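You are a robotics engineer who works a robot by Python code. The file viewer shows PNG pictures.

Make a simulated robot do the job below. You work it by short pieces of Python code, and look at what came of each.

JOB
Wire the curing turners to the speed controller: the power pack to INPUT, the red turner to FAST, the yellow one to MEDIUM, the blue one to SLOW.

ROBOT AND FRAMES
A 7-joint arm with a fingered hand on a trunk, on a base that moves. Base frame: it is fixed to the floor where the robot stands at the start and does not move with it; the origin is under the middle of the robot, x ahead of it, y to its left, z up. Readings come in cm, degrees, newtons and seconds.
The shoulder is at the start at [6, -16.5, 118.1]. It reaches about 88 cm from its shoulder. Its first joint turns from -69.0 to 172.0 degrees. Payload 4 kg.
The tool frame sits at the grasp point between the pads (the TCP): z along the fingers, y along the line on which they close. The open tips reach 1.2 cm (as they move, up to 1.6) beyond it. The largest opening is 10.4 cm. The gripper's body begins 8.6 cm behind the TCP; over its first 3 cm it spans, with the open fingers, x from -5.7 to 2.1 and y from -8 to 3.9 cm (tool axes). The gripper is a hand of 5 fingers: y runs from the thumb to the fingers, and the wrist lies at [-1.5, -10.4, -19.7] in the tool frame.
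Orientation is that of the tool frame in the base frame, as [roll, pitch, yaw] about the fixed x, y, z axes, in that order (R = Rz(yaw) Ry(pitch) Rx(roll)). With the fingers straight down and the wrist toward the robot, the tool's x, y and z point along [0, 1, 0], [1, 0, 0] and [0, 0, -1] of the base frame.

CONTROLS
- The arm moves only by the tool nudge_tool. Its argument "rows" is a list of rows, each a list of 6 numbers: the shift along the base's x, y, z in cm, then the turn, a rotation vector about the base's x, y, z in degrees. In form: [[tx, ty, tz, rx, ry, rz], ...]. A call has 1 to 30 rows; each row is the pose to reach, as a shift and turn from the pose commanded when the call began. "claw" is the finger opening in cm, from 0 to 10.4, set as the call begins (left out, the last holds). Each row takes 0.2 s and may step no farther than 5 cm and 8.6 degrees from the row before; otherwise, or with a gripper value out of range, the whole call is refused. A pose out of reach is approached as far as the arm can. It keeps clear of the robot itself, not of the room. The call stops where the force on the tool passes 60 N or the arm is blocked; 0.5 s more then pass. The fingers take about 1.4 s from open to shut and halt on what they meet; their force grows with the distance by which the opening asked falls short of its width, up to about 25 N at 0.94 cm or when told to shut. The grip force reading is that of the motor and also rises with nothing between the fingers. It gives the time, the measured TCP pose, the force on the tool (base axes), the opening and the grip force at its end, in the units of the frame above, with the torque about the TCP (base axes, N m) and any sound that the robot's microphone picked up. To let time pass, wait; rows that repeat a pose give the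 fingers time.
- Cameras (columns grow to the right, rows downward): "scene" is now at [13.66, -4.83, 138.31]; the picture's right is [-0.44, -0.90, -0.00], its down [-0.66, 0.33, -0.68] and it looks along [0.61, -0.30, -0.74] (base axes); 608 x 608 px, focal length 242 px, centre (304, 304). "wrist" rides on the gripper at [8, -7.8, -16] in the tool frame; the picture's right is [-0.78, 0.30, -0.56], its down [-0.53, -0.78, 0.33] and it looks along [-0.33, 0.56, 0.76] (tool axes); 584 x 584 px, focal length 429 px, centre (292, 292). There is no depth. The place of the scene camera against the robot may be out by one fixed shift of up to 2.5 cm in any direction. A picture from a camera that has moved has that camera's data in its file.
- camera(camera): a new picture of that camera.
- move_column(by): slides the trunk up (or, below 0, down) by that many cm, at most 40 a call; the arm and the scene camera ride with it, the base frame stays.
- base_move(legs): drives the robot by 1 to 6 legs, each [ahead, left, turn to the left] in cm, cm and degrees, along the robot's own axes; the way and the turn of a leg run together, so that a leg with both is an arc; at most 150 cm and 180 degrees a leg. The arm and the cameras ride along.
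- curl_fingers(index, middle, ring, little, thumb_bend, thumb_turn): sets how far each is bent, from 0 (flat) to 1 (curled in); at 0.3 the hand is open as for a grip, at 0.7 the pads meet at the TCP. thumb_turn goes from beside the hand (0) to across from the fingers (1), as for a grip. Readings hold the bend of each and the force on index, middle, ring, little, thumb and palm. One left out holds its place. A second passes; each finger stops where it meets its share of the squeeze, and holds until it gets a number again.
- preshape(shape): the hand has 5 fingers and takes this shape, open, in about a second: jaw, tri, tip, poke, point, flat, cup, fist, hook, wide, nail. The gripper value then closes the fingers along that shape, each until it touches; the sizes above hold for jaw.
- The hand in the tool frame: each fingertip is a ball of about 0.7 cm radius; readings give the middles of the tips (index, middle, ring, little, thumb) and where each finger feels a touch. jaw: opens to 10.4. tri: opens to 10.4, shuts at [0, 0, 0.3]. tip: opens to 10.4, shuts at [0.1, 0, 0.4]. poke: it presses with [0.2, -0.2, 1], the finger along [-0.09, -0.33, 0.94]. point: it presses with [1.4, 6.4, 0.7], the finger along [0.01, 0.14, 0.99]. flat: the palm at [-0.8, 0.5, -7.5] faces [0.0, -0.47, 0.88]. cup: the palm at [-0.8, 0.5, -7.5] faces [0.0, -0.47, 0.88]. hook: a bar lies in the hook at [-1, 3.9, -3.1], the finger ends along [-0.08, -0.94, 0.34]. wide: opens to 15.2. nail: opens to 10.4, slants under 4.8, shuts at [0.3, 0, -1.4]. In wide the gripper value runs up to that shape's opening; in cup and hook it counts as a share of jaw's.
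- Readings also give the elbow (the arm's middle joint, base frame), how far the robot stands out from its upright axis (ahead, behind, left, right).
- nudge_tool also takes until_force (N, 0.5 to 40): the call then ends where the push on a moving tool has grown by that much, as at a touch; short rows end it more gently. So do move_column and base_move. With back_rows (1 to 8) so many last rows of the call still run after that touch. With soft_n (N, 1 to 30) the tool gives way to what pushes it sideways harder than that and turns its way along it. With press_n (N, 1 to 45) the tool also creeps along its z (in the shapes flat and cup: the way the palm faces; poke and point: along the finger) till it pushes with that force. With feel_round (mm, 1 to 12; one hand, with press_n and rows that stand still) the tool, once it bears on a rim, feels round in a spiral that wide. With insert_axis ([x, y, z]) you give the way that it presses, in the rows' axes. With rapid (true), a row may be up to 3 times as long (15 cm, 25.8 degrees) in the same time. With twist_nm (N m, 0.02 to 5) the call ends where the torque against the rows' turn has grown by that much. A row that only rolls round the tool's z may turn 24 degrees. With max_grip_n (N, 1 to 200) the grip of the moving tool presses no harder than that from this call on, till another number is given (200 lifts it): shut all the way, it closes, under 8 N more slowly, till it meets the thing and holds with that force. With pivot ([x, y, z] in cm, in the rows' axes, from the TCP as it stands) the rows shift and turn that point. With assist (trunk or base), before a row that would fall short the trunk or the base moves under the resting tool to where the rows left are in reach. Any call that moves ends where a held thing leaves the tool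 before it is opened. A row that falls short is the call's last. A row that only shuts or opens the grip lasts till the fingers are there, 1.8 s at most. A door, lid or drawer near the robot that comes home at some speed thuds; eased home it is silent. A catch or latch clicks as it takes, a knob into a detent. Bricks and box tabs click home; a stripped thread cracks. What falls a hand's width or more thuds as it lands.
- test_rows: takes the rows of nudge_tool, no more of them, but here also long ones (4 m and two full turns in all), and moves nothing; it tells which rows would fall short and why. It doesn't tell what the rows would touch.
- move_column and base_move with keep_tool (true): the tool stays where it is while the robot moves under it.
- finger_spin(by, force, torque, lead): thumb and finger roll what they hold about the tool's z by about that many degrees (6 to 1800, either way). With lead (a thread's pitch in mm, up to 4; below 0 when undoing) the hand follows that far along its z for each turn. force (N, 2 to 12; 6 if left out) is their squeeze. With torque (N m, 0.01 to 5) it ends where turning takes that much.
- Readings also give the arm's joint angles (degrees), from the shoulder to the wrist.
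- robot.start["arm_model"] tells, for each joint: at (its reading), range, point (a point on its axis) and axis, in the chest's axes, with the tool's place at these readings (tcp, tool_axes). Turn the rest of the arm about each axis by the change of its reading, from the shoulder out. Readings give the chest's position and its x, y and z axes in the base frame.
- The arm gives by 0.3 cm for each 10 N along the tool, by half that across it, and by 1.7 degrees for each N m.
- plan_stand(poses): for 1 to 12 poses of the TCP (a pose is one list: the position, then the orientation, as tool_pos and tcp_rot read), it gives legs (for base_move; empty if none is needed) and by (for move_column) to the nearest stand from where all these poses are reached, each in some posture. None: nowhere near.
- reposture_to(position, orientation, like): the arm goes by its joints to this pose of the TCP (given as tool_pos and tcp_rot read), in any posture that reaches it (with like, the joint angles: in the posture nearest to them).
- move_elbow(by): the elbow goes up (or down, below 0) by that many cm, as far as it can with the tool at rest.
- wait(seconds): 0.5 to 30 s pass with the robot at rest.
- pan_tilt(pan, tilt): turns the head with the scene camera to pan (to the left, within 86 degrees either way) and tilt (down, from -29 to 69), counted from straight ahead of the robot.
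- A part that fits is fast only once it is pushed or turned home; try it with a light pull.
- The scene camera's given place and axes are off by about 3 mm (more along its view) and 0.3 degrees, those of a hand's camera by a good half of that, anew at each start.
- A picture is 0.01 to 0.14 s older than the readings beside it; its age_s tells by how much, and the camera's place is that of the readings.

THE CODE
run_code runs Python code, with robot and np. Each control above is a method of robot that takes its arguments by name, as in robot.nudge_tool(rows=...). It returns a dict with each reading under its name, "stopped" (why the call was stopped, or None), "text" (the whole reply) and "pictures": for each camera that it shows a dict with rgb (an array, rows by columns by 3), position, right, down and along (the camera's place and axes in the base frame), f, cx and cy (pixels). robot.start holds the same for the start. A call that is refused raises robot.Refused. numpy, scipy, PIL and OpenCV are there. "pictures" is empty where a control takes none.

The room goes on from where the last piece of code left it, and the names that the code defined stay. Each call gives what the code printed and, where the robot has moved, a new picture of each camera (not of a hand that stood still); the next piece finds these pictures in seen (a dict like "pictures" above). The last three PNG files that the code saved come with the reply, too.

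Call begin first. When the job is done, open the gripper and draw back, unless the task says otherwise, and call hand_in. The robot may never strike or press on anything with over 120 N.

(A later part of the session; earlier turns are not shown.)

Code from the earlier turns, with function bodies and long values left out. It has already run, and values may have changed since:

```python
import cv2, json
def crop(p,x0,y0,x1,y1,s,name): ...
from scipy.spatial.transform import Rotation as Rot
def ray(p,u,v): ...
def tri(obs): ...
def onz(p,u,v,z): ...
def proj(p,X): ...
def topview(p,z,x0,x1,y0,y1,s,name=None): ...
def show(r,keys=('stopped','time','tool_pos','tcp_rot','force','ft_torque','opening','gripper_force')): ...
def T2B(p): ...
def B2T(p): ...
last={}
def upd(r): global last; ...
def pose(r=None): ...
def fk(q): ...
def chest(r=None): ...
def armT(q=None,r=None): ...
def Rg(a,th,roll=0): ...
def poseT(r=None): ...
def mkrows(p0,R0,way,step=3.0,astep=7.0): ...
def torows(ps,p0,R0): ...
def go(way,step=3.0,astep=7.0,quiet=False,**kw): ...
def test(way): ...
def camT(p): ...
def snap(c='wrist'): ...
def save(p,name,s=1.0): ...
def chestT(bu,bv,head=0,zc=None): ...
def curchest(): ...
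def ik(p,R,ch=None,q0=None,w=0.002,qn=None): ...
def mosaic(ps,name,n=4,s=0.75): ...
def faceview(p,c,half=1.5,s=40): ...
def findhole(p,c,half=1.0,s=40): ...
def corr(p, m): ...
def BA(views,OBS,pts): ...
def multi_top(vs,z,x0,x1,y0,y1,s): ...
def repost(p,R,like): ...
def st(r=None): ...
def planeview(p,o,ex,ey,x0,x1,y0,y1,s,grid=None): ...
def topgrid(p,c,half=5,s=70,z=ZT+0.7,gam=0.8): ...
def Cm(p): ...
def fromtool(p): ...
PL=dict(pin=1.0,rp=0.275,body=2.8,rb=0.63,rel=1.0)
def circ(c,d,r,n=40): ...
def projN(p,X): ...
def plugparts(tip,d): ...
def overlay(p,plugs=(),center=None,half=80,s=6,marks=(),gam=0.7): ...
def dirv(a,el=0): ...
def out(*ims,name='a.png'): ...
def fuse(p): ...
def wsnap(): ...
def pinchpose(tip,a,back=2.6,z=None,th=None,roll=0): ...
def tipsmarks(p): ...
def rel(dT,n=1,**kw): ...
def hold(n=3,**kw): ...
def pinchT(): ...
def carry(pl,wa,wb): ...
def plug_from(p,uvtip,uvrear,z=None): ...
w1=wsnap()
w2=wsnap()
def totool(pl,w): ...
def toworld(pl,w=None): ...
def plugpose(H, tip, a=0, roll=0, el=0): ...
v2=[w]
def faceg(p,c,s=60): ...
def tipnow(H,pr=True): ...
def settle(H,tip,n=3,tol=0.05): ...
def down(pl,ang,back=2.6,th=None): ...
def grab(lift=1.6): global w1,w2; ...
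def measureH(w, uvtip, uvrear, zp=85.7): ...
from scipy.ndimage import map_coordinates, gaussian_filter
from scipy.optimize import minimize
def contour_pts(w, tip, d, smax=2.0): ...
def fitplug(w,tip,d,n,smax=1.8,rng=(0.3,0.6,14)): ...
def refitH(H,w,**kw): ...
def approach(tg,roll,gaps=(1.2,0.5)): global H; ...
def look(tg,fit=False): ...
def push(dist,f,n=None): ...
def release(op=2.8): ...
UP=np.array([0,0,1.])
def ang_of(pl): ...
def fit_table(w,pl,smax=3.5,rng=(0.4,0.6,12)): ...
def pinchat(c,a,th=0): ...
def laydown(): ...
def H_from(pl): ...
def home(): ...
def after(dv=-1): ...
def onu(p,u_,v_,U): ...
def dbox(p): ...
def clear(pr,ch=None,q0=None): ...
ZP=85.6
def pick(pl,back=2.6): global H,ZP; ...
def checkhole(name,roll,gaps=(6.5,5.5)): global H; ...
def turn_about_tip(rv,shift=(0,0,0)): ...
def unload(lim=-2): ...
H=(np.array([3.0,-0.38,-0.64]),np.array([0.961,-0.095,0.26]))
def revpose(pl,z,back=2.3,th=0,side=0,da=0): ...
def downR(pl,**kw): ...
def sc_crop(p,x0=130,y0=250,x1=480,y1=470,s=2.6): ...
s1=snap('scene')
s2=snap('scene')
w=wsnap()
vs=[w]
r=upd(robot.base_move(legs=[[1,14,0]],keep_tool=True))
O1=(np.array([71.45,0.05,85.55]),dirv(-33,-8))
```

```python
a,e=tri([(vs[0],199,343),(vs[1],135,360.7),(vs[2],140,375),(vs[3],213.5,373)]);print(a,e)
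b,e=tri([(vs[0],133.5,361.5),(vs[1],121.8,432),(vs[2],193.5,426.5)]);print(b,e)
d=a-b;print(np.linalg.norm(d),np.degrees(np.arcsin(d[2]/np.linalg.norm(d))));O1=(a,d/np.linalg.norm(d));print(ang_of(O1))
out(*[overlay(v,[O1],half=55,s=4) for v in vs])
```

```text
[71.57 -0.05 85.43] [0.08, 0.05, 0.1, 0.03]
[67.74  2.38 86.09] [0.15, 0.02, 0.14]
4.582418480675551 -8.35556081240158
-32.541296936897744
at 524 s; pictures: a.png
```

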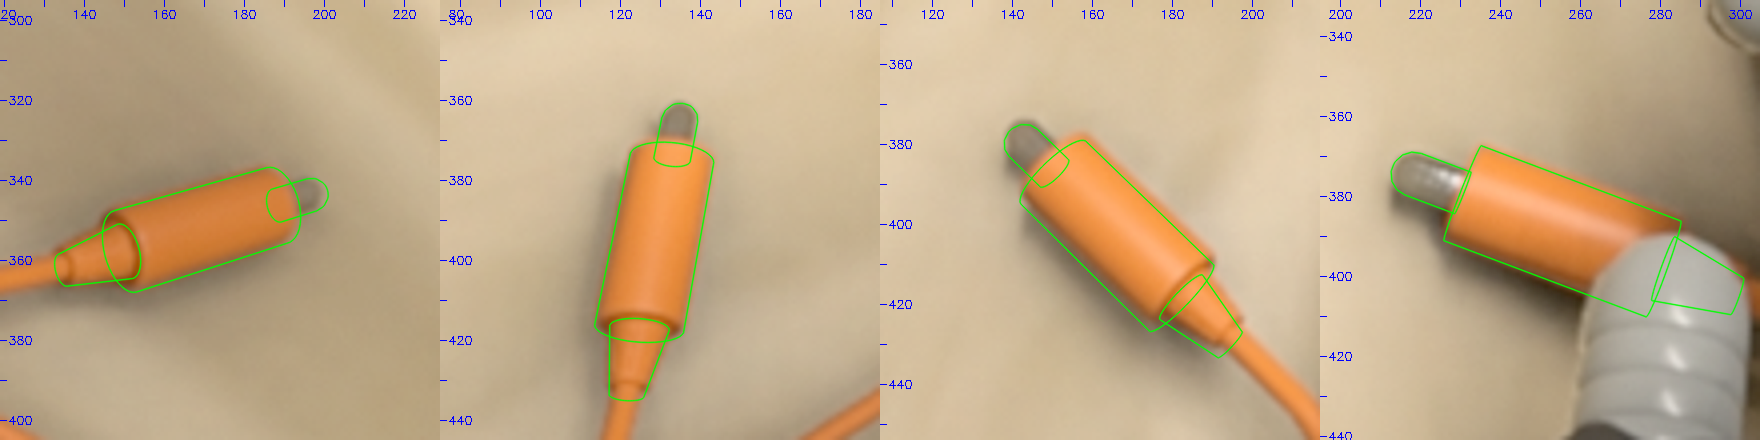

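```python
r=upd(robot.base_move(legs=[[2,9,0]],keep_tool=True));st();print(B2T(r['robot x, y, heading'][:2]+[0]))
clear(pinchpose(O1[0],-32.5,z=85.8,th=8));clear(plugpose(H,[84,2.4,89],0,12))
go([pinchpose(O1[0],-32.5,z=89,th=8,back=2.65)],step=1,astep=3)
w=wsnap();im1=overlay(w,[O1],half=70)
ok=down(O1,-32.5,back=2.65,th=8)
w=wsnap();out(im1,overlay(w,[O1],half=70))
```

```text
t 526.5 stop None | T [69.24  1.4  88.96] | F [ 1.64 -0.46 -0.9 ] | open 2.42 ff [0.0, 0.0, 0.0, 0.1, 0.0, 0.1] | q [  73.    7. -101.   75. -108.  112.   18.] | []
[19.49  5.16  0.  ]
q [  78.    4. -117.   67.  -92.   97.   11.] err 0.0 margin 18 wrist 10.0 fore 14.7 cam 7.5 palm 10.0
q [  79.    8. -110.   64. -112.   85.  -15.] err 0.0 margin 30 wrist 11.0 fore 15.6 cam 11.6 palm 1.6
t 528.0 stop None | T [69.27  1.37 87.57] | F [-0.66 -0.76  0.5 ] | open 2.42 ff [0.0, 0.0, 0.1, 0.0, 0.1, 0.0] | q [  74.    7. -105.   71. -101.  107.   12.] | []
t 532.8 stop stopped in row 13: the force on the tool changed by as much as was asked; the commanded pose now lies on the row's line, as far along as the tool got | T [69.35  1.52 84.31] | F [ 0.11 -0.49 -0.2 ] | open 2.45 ff [0.0, 0.0, 0.1, 0.0, 0.2, 0.1] | q [  71.    5. -106.   66. -103.  104.   11.] | ["stopped in row 13: the force on the tool changed by as much as was asked; the commanded pose now lies on the row's line, as far along as the tool got"]
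pinch [69.37  1.45 85.73]
at 533 s; pictures: scene, wrist, a.png
```

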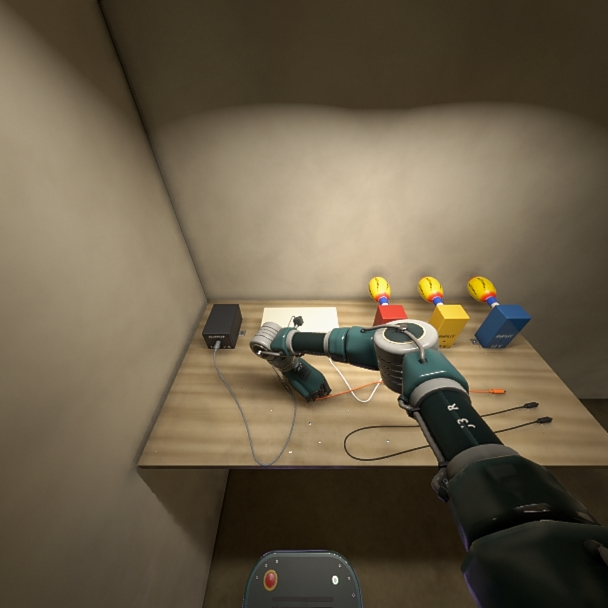

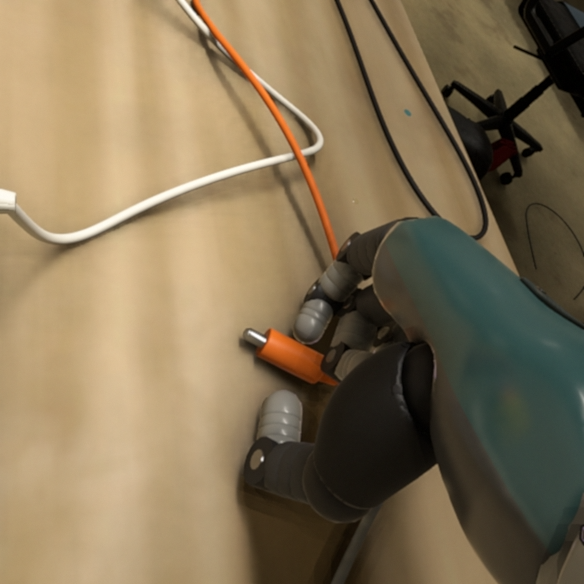

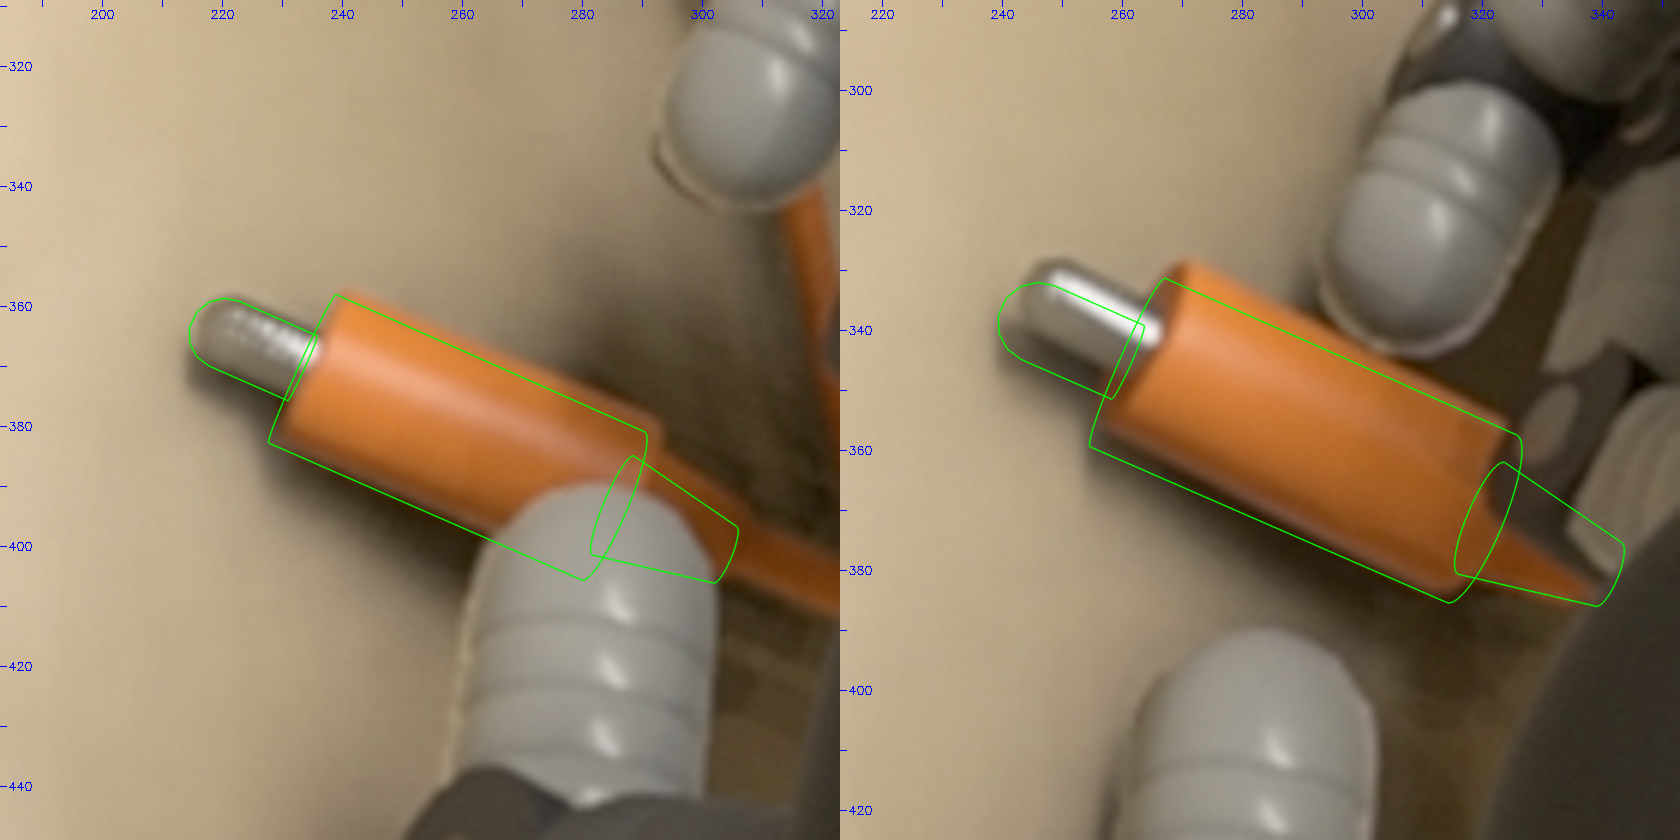

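```python
def overlay2(p,pl,half=45,s=9):
    im=overlay(p,[pl],half=half,s=s,center=proj(p,pl[0]-1.6*pl[1]));c=proj(p,pl[0]-1.6*pl[1]);x0,y0=int(c[0]-half),int(c[1]-half)
    U=projN(p,circ(pl[0]-PL['pin']*pl[1],pl[1],0.63));cv2.polylines(im,[np.round(((U-[x0,y0])*s-0.5)*16).astype('i4')],True,(255,255,0),1,cv2.LINE_AA,4);return im
O1f=fitplug(w,np.array([71.5,-0.1,85.62]),dirv(-33),UP,smax=3.3,rng=(0.3,0.4,8));print(O1f[0],ang_of(O1f))
im1=overlay2(w,O1f)
go([pinchpose(O1f[0],ang_of(O1f),z=86.2,th=15,back=2.65)],step=0.5,astep=2,until_force=3)
rel([0,0,-1.0],10,until_force=3);st();print(pinchT())
w=wsnap();O1f=fitplug(w,*O1f,UP,smax=3.3,rng=(0.3,0.4,8));print(O1f[0],ang_of(O1f))
out(im1,overlay2(w,O1f))
```

```text
[71.45 -0.19 85.62] -32.74964887495708
t 534.1 stop None | T [69.27  1.37 84.7 ] | F [ 0.41 -0.01  0.8 ] | open 2.45 ff [0.0, 0.0, 0.1, 0.0, 0.0, 0.0] | q [  72.    5. -108.   69. -106.  105.   18.] | []
t 536.1 stop stopped in row 7: the force on the tool changed by as much as was asked; the commanded pose now lies on the row's line, as far along as the tool got | T [69.35  1.24 84.4 ] | F [-0.42 -0.91  1.8 ] | open 2.46 ff [0.0, 0.0, 0.0, 0.0, 1.0, 0.1] | q [  72.    5. -108.   69. -106.  105.   17.] | ['touch: [-, -, -, -, [-0.21, -2.27, -0.72]]', "stopped in row 7: the force on the tool changed by as much as was asked; the commanded pose now lies on the row's line, as far along as the tool got"]
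[69.23  1.26 85.82]
[71.37 -0.31 85.62] -31.484251075096594
at 536 s; pictures: scene, wrist, a.png
```

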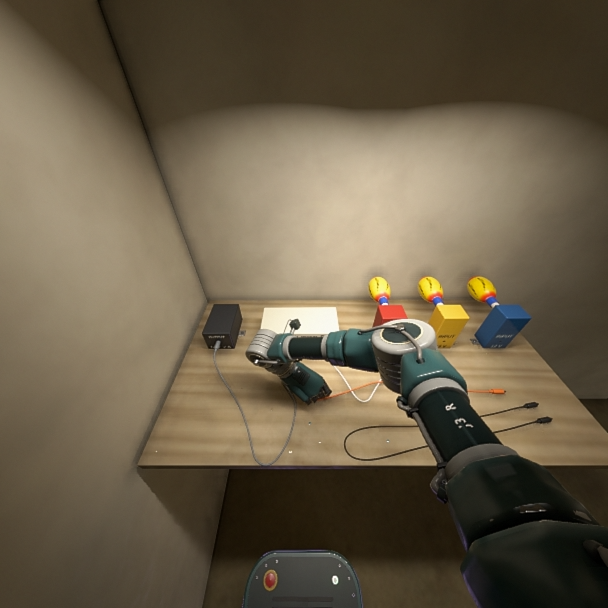

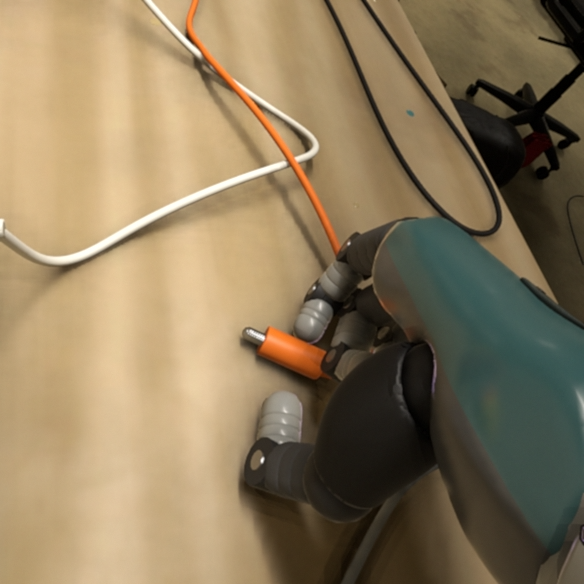

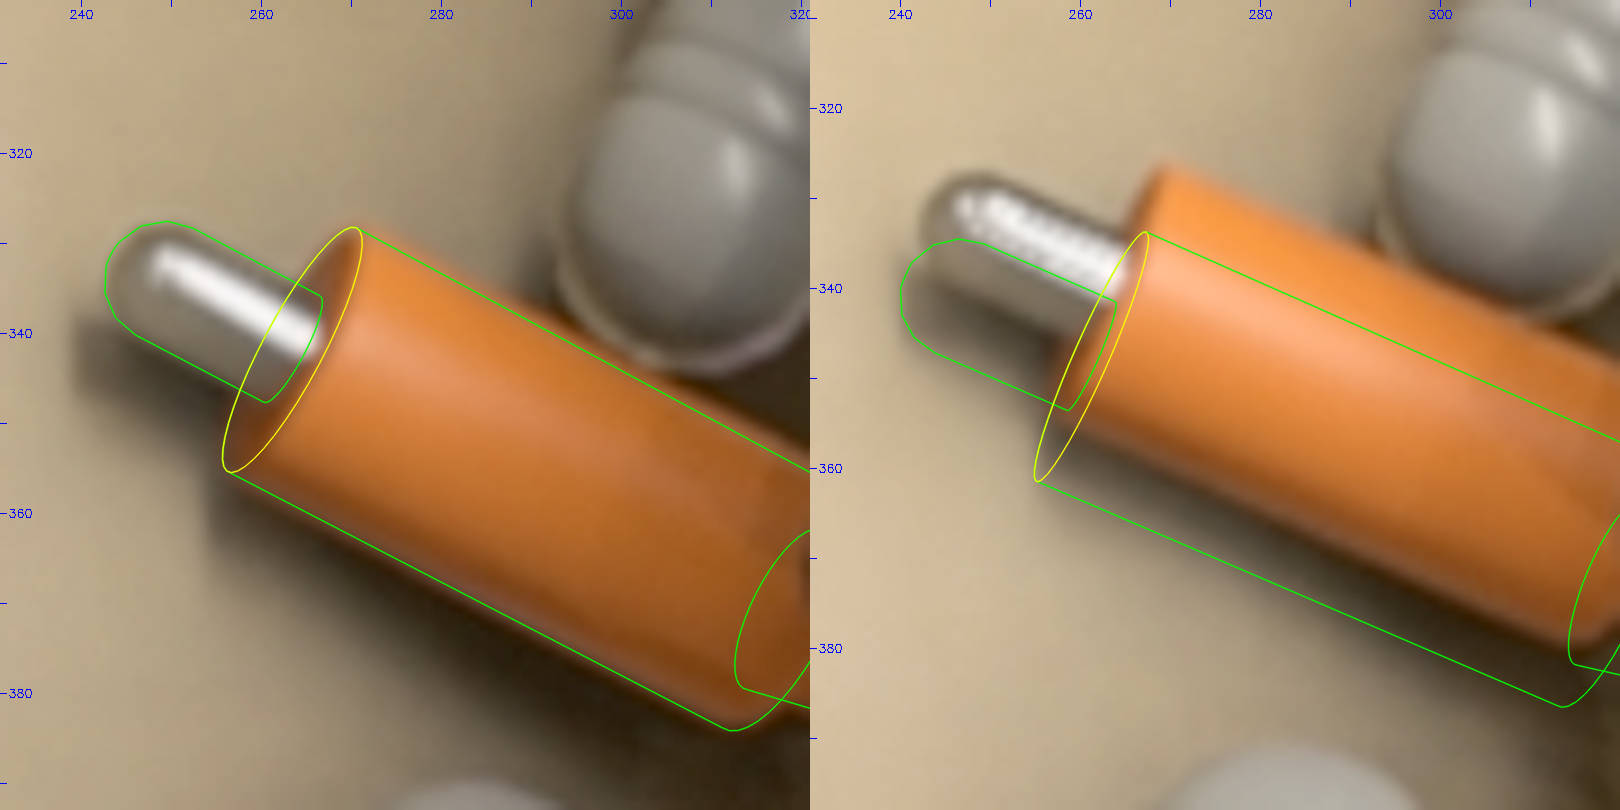

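```python
CHROMA=True
def fitplug(w,tip,d,n,smax=1.8,rng=(0.3,0.6,14)):
    rgb=np.asarray(w['rgb']).astype('f4');im=np.sqrt(rgb+4)
    ch=[im[...,c] for c in range(3)]
    if CHROMA: L=np.log(rgb+8);ch=[0.4*im.mean(2),6*(L[...,0]-L[...,2]),6*(L[...,0]-L[...,1])]
    G=[(gaussian_filter(c,0.8,order=(0,1)),gaussian_filter(c,0.8,order=(1,0))) for c in ch]
    tip=np.array(tip,float);l=np.cross(n,d);c0=tip-1.3*d
    def mk(x):
        dd=Rot.from_rotvec(n*np.radians(x[2]*20)).as_matrix()@d;return c0+x[0]*d+x[1]*l+1.3*dd,dd
    def cost(x):
        P_,N=contour_pts(w,*mk(x),smax);co=[P_[:,1]-0.5,P_[:,0]-0.5]
        g=np.sqrt(sum((map_coordinates(a,co,order=1)*N[:,0]+map_coordinates(b,co,order=1)*N[:,1])**2 for a,b in G))
        return -np.mean(np.sqrt(g+1e-3))
    c=[(cost([a,b,t/20]),[a,b,t/20]) for a in np.linspace(-rng[0],rng[0],5) for b in np.linspace(-rng[1],rng[1],15) for t in np.linspace(-rng[2],rng[2],7)]
    c.sort(key=lambda z:z[0])
    best=min((minimize(cost,x,method='Nelder-Mead',options=dict(xatol=0.005,fatol=1e-4,initial_simplex=np.array(x)+np.vstack([np.zeros(3),np.eye(3)*0.06]))) for _,x in c[:4]),key=lambda s:s.fun)
    return mk(best.x)
O1f=fitplug(w,*O1f,UP,smax=3.3,rng=(0.3,0.5,8));print(O1f[0],ang_of(O1f),totool(O1f,w))
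tp,tR=poseT();rel(0.25*tR[:,1]+[0,0,0.15],2);rel([0,0,-0.6],6,until_force=3);st();print(pinchT())
ZP=85.7
grab();H=H_from(O1f);im1=overlay2(w1,toworld(H,w1));H=refitH(H,w2);out(im1,overlay2(w2,toworld(H,w2)))
ZP=85.6
```

```text
[71.26 -0.64 85.62] -29.82718280118641 (array([ 2.81,  0.63, -0.51]), array([ 0.97, -0.05,  0.25]))
t 539.1 stop stopped in row 4: the force on the tool changed by as much as was asked; the commanded pose now lies on the row's line, as far along as the tool got | T [69.26  1.05 84.35] | F [0.29 0.06 0.3 ] | open 2.52 ff [0.0, 0.0, 0.0, 0.0, 0.1, 0.0] | q [  72.    5. -108.   69. -106.  105.   18.] | ["stopped in row 4: the force on the tool changed by as much as was asked; the commanded pose now lies on the row's line, as far along as the tool got"]
[69.14  1.07 85.77]
t 542.0 stop None | T [69.24  1.18 84.29] | F [-0.14  0.07  3.22] | open 0.92 ff [5.8, 0.0, 0.0, 0.0, 5.9, 0.0] | q [  71.    5. -108.   69. -106.  104.   18.] | ['touch: [[0.23, 0.71, -1.24], -, -, -, [0.18, -0.88, -1.25]]']
t 543.4 stop None | T [69.07  1.11 85.74] | F [-0.07  0.25 -0.08] | open 0.85 ff [3.4, 0.0, 0.1, 0.0, 3.2, 0.1] | q [  73.    6. -108.   71. -105.  106.   18.] | ['touch: [[0.2, 0.58, -1.31], -, -, -, [0.34, -0.68, -1.41]]']
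t 546.7 stop None | T [69.07  1.11 85.73] | F [-0.02 -0.06 -0.19] | open 0.67 ff [10.1, 0.0, 0.1, 0.0, 10.2, 0.0] | q [  73.    6. -108.   71. -105.  106.   18.] | ['touch: [[0.43, 0.59, -1.28], -, -, -, [0.35, -0.79, -1.26]]']
plug [71.32 -0.86 85.7 ] -18.6
H [ 3.15  0.64 -0.7 ] [ 0.94 -0.24  0.25]
at 547 s; pictures: scene, wrist, a.png
```

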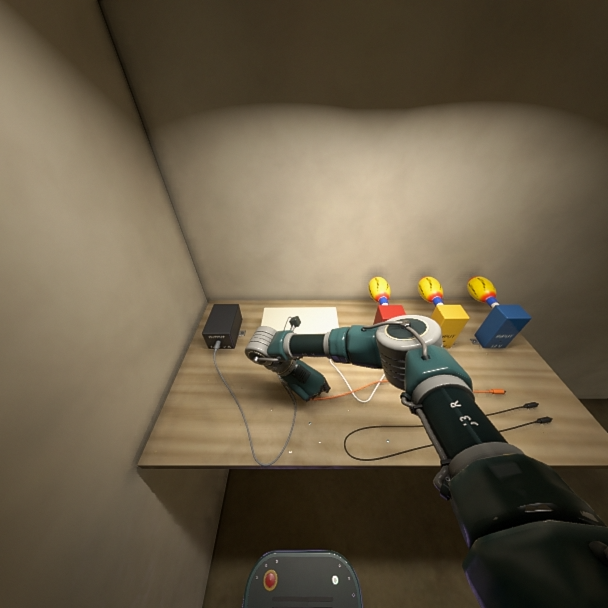

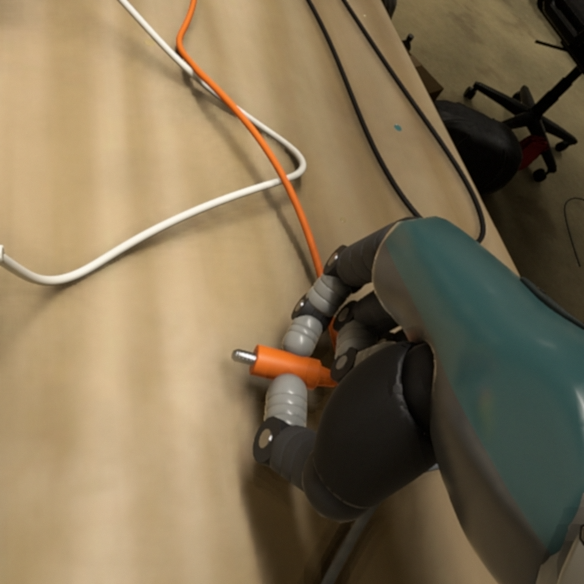

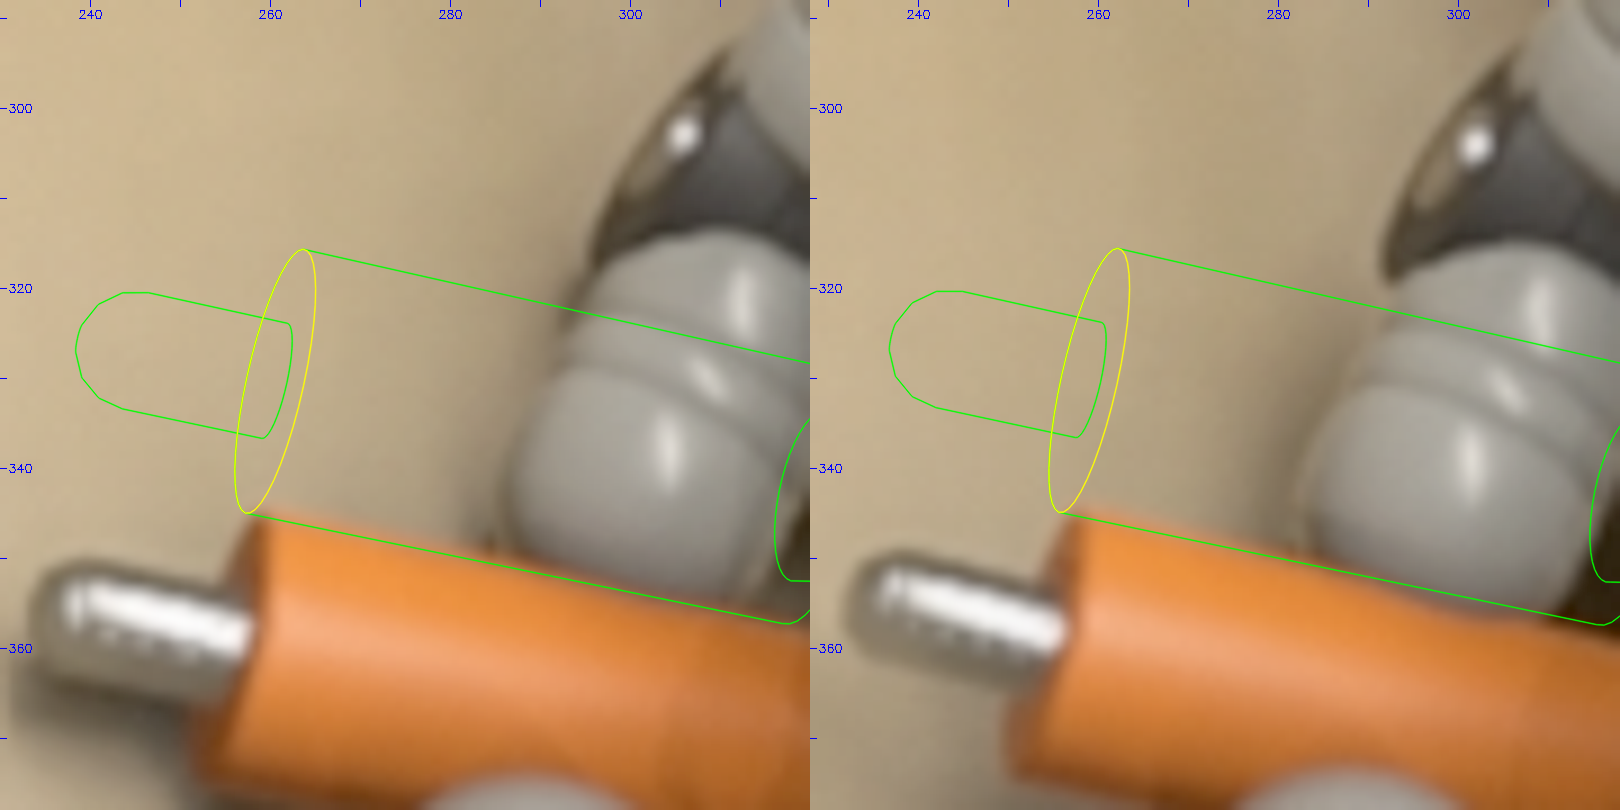

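```python
def H_nominal(w):
    p1,R1=w1['tool'];n=R1.T@UP;t=np.array([2.9,-0.4,-0.66]);t=t+n*((85.7-p1[2])-n@t);d=np.array([0.96,-0.1,0.26]);d-=n*(d@n);d/=np.linalg.norm(d)
    return refitH((t,d),w)
H=H_nominal(w2);im1=overlay2(w2,toworld(H,w2))
tg=np.array([82.92,2.39,89.04])
way=[plugpose(H,[72.5,1,89.5],-15,5),plugpose(H,tg-[7,0,0],0,13)]
print(test(way+[plugpose(H,tg+[1,0,0],0,13)]).split('\n')[0])
go(way,step=1.0,astep=3)
w=checkhole('med',13)
out(im1,overlay2(w,toworld(H,w)))
```

```text
H [ 2.93 -0.63 -0.76] [ 0.95 -0.21  0.25]
every row is in reach
t 549.0 stop None | T [73.4   2.76 87.83] | F [ 0.39  0.08 -0.3 ] | open 0.67 ff [10.1, 0.1, 0.0, 0.0, 10.2, 0.1] | q [  78.   13. -107.   82. -112.   93.    1.] | ['touch: [[0.37, 0.52, -1.33], -, -, -, [0.41, -0.78, -1.31]]']
H [ 2.94 -0.61 -0.75] [ 0.95 -0.21  0.25]
med (array([82.92,  2.4 , 88.91]), array([ 55.83, 312.92]), 0.9636691808700562)
H [ 3.   -0.53 -0.74] [ 0.95 -0.18  0.25]
med (array([82.92,  2.38, 89.31]), array([ 91. , 319.1]), 0.9501644372940063)
at 551 s; pictures: scene, wrist, a.png
```

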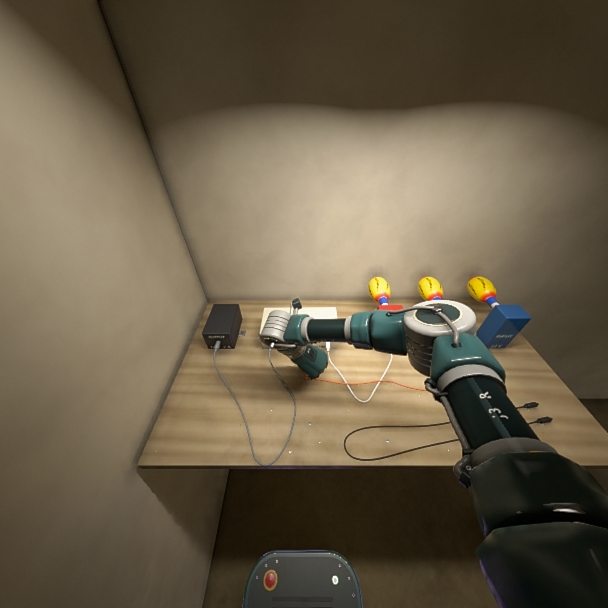

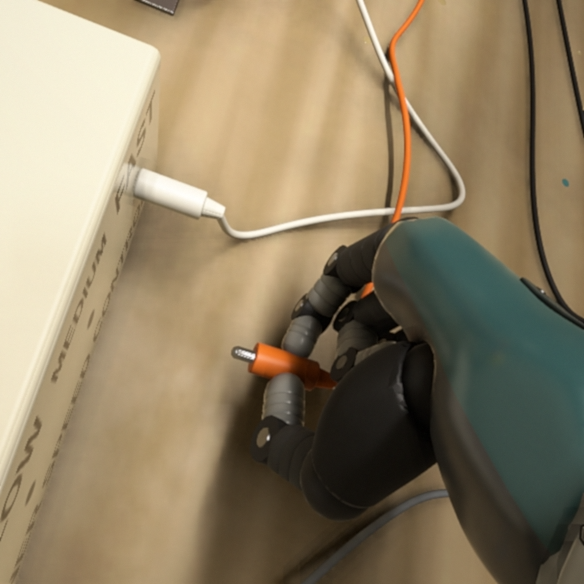

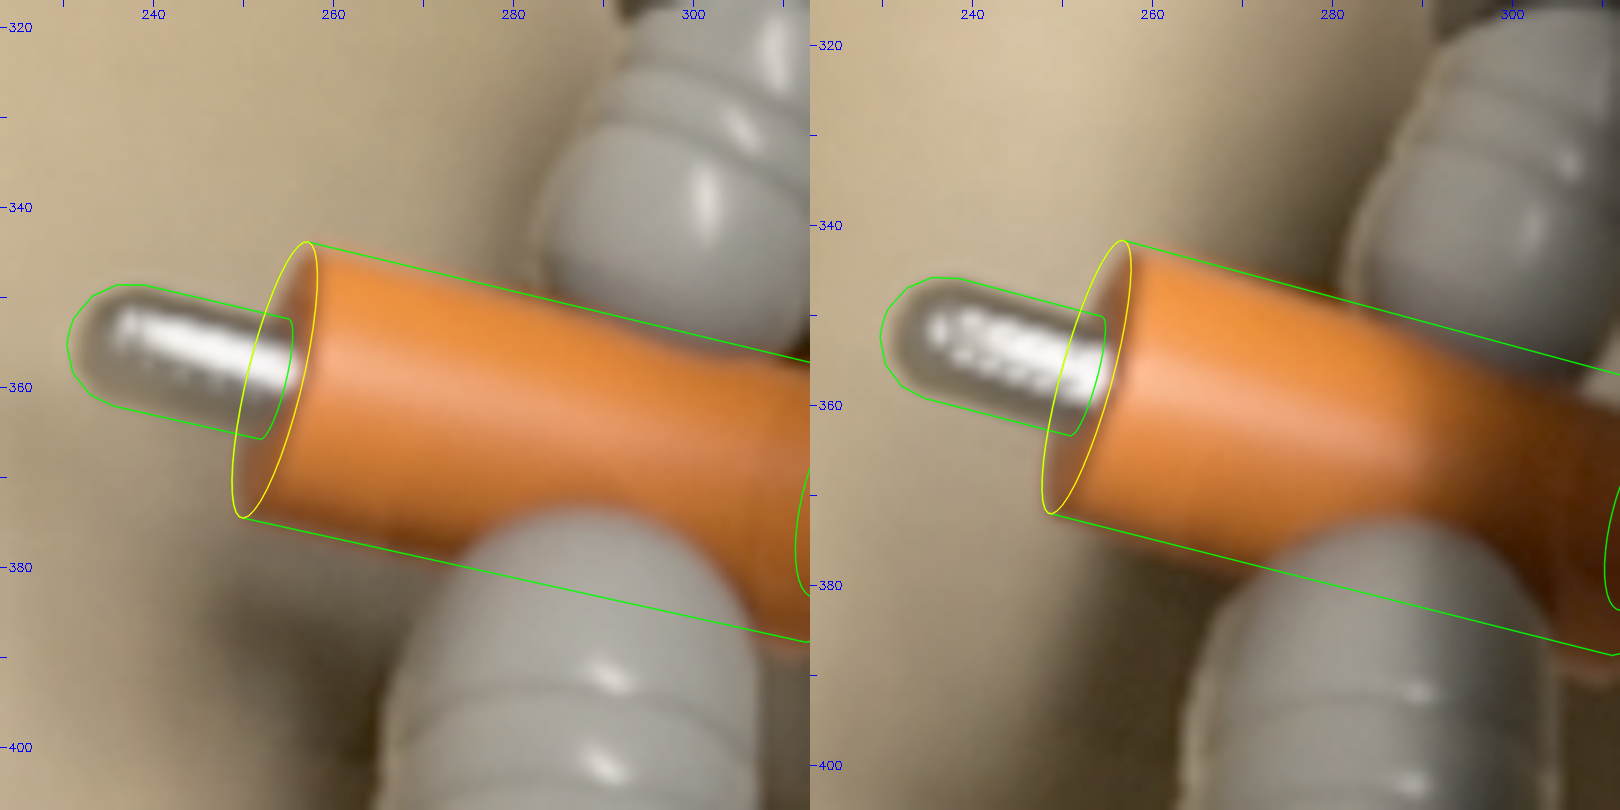

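```python
CHROMA=False
H=refitH(H,w,rng=(0.15,0.3,8))
w=approach(tg,13);im1=overlay(w,[toworld(H,w)],half=70,marks=[circ(tg,np.array([1.,0,0]),0.31)])
push(1.3,4);print(last['ft_torque'])
out(im1,look(tg))
```

```text
H [ 2.95 -0.5  -0.75] [ 0.96 -0.15  0.25]
H [ 2.96 -0.5  -0.75] [ 0.96 -0.15  0.25]
 gap 1.2 err [-0.14  0.05  0.08] az 0.4
H [ 2.95 -0.49 -0.75] [ 0.96 -0.14  0.25]
 gap 0.5 err [ 0.11 -0.17 -0.05] az -0.6
H [ 2.94 -0.36 -0.75] [ 0.96 -0.09  0.25]
 gap 0.5 err [0.03 0.07 0.02] az -3.4
t 559.4 stop stopped in row 12: the force on the tool changed by as much as was asked; the commanded pose now lies on the row's line, as far along as the tool got | T [80.64  2.7  87.5 ] | F [-1.51  1.31  0.6 ] | open 0.64 ff [22.4, 0.0, 0.0, 0.0, 22.2, 0.1] | q [  78.    8. -107.   63. -112.   88.  -14.] | ['touch: [[0.33, 0.49, -1.24], -, -, -, [0.34, -0.66, -1.31]]', "stopped in row 12: the force on the tool changed by as much as was asked; the commanded pose now lies on the row's line, as far along as the tool got"]
 F [-1.54  0.03  0.45]
[0.01, 0.0, 0.0]
tip [83.34  2.33 88.95] az -3.4 el -0.8
at 560 s; pictures: scene, wrist, a.png
```

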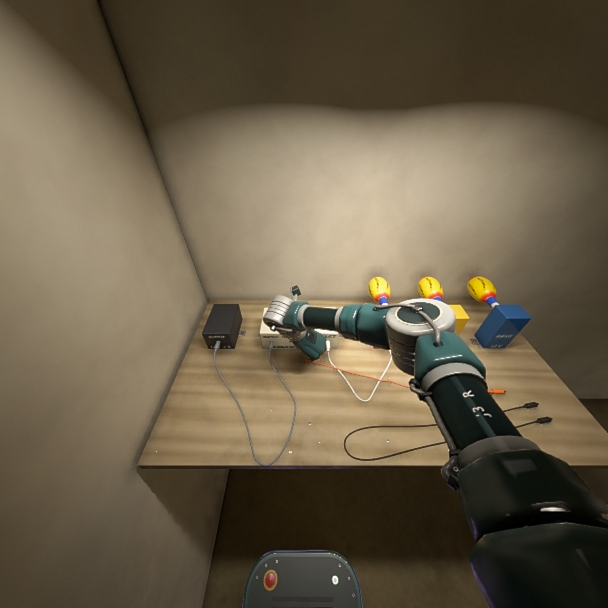

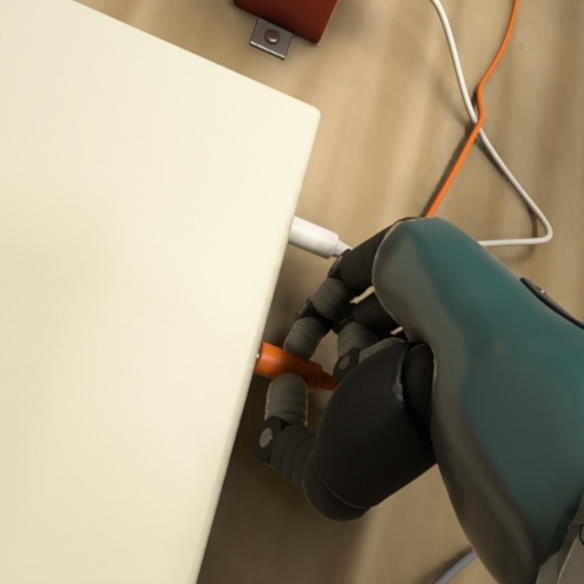

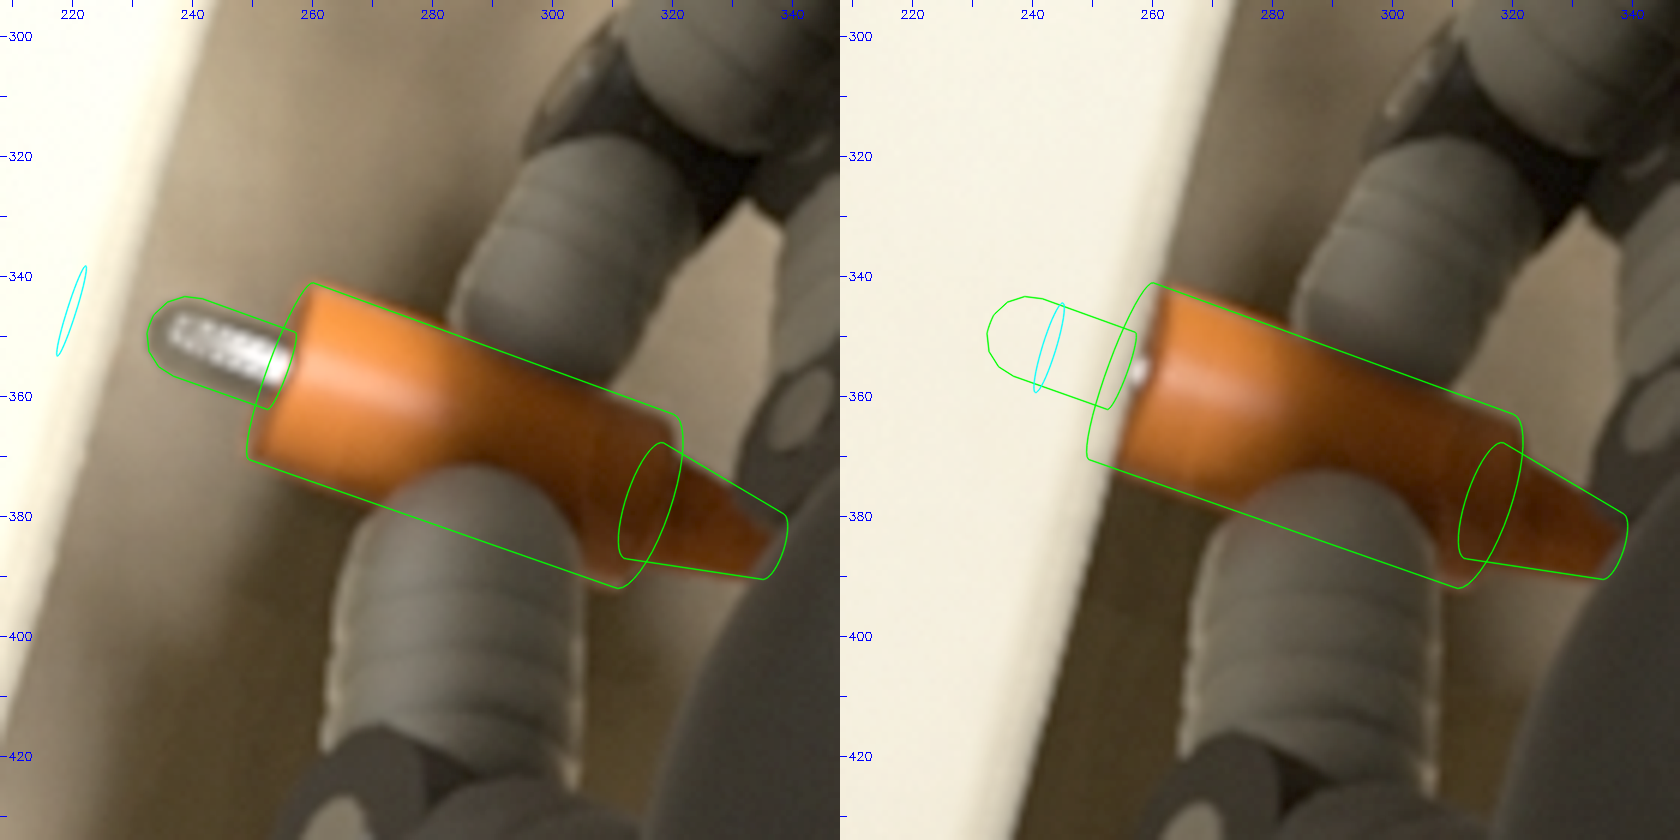

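```python
def after(dv=-1,op=2.8):
    release(op);rel([-7,dv,3],4);st()
    w=wsnap();v2.append(w)
    out(overlay(w,[(tg+[0.97,0,0],np.array([1.,0,0]))],half=70));return w
rel([0,0,0.1],1)
s=push(2.0,18);tipnow(H);print(last['ft_torque'])
if s: w=after(0,2.2)
else: out(look(tg))
```

```text
t 565.1 stop stopped in row 20: the force on the tool changed by as much as was asked; the commanded pose now lies on the row's line, as far along as the tool got | T [81.68  2.65 87.65] | F [-6.94 -2.93  1.2 ] | open 0.61 ff [26.0, 0.1, 0.0, 0.0, 23.6, 0.0] | q [  78.    6. -107.   60. -112.   87.  -16.] | ['touch: [[0.29, 0.58, -1.24], -, -, -, [0.14, -0.68, -1.21]]', 'heard: snap', "stopped in row 20: the force on the tool changed by as much as was asked; the commanded pose now lies on the row's line, as far along as the tool got"]
 F [-6.69 -2.03  1.76]
tip [84.47  2.34 89.13] az -3.5 el -0.7
[0.01, -0.1, -0.01]
t 569.8 stop None | T [81.56  2.66 87.7 ] | F [ 2.75 -1.94  0.38] | open 0.59 ff [25.3, 0.1, 0.1, 0.1, 23.2, 0.0] | q [  78.    7. -107.   61. -112.   87.  -15.] | ['touch: [[0.29, 0.51, -1.32], -, -, -, [0.22, -0.7, -1.26]]']
tip [84.28  2.32 89.15] az -3.5 el -0.8
t 572.1 stop None | T [81.4   2.66 87.76] | F [ 0.71 -0.39 -0.17] | open 2.22 ff [0.1, 0.0, 0.1, 0.0, 0.1, 0.0] | q [  78.    7. -107.   61. -112.   87.  -15.] | []
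t 574.0 stop None | T [80.49  1.97 90.97] | F [-0.85  0.12  0.5 ] | open 2.22 ff [0.0, 0.0, 0.1, 0.1, 0.0, 0.1] | q [  81.   10. -106.   69. -111.   91.  -13.] | []
t 575.4 stop None | T [73.26  2.   94.11] | F [ 0.28 -0.35  0.2 ] | open 2.22 ff [0.1, 0.0, 0.0, 0.0, 0.0, 0.1] | q [  84.   17. -105.   90. -109.   97.   -0.] | []
at 575 s; pictures: scene, wrist, a.png
```

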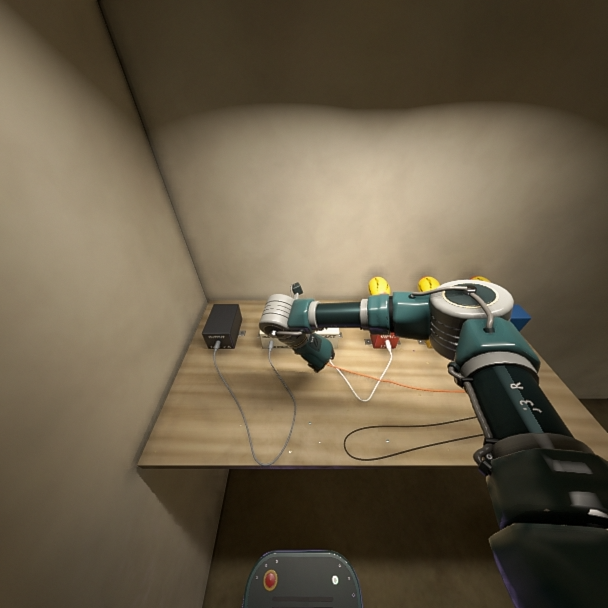

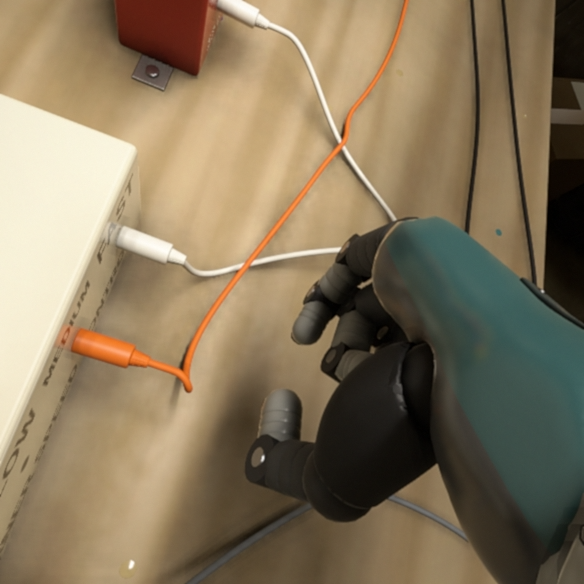

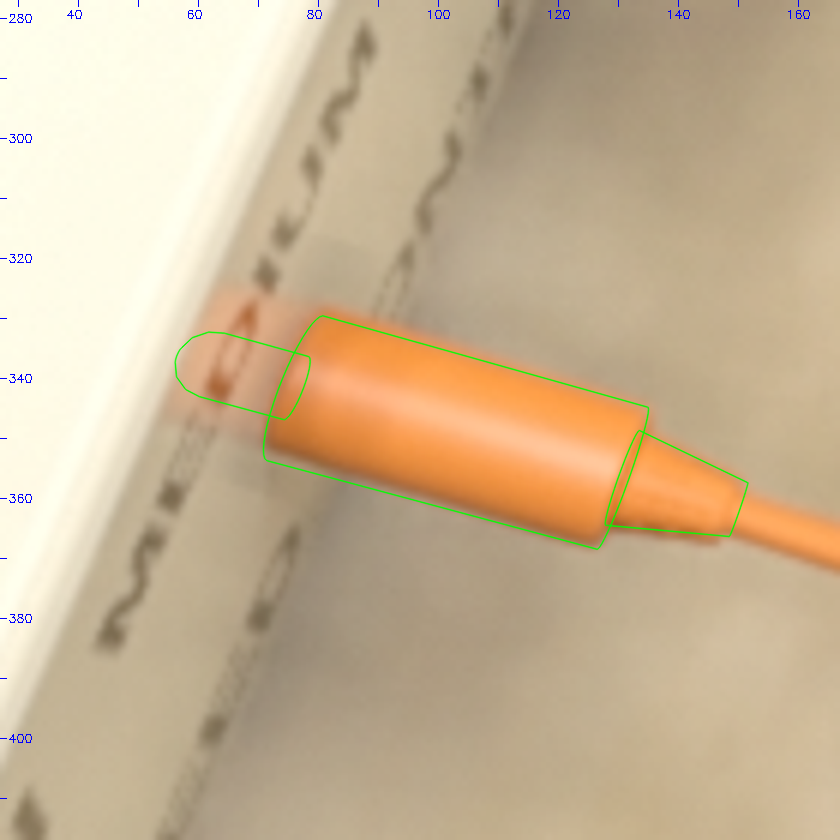

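```python
go([pinchat([69,-4,100],0,15),pinchat([66,-20,101],-20,15)],step=2.5,astep=6)
r=upd(robot.base_move(legs=[[-2,-28,0]]));st();print(B2T(r['robot x, y, heading'][:2]+[0]))
go([pinchat([64,-45,96],-55,15)],step=2,astep=6,claw=2.4)
w=wsnap();out(topgrid(w,[67,-51],half=10,s=45,z=ZP))
```

```text
t 578.5 stop None | T [ 66.04 -20.05  99.47] | F [-0.14  0.17 -0.3 ] | open 2.22 ff [0.0, 0.1, 0.0, 0.0, 0.0, 0.1] | q [ 101.   43. -122.  113. -106.  102.    5.] | []
t 581.3 stop None | T [ 63.89 -48.2   99.33] | F [-0.2  -0.04  0.3 ] | open 2.22 ff [0.0, 0.0, 0.0, 0.0, 0.0, 0.1] | q [ 101.   43. -122.  114. -106.  102.    5.] | []
[ 16.6  -23.32   0.  ]
t 582.9 stop None | T [ 64.15 -44.89  94.8 ] | F [ 0.85 -0.12 -0.8 ] | open 2.4 ff [0.0, 0.0, 0.0, 0.1, 0.0, 0.0] | q [  90.   34. -115.   93.  -88.  105.   29.] | []
at 583 s; pictures: scene, wrist, a.png
```

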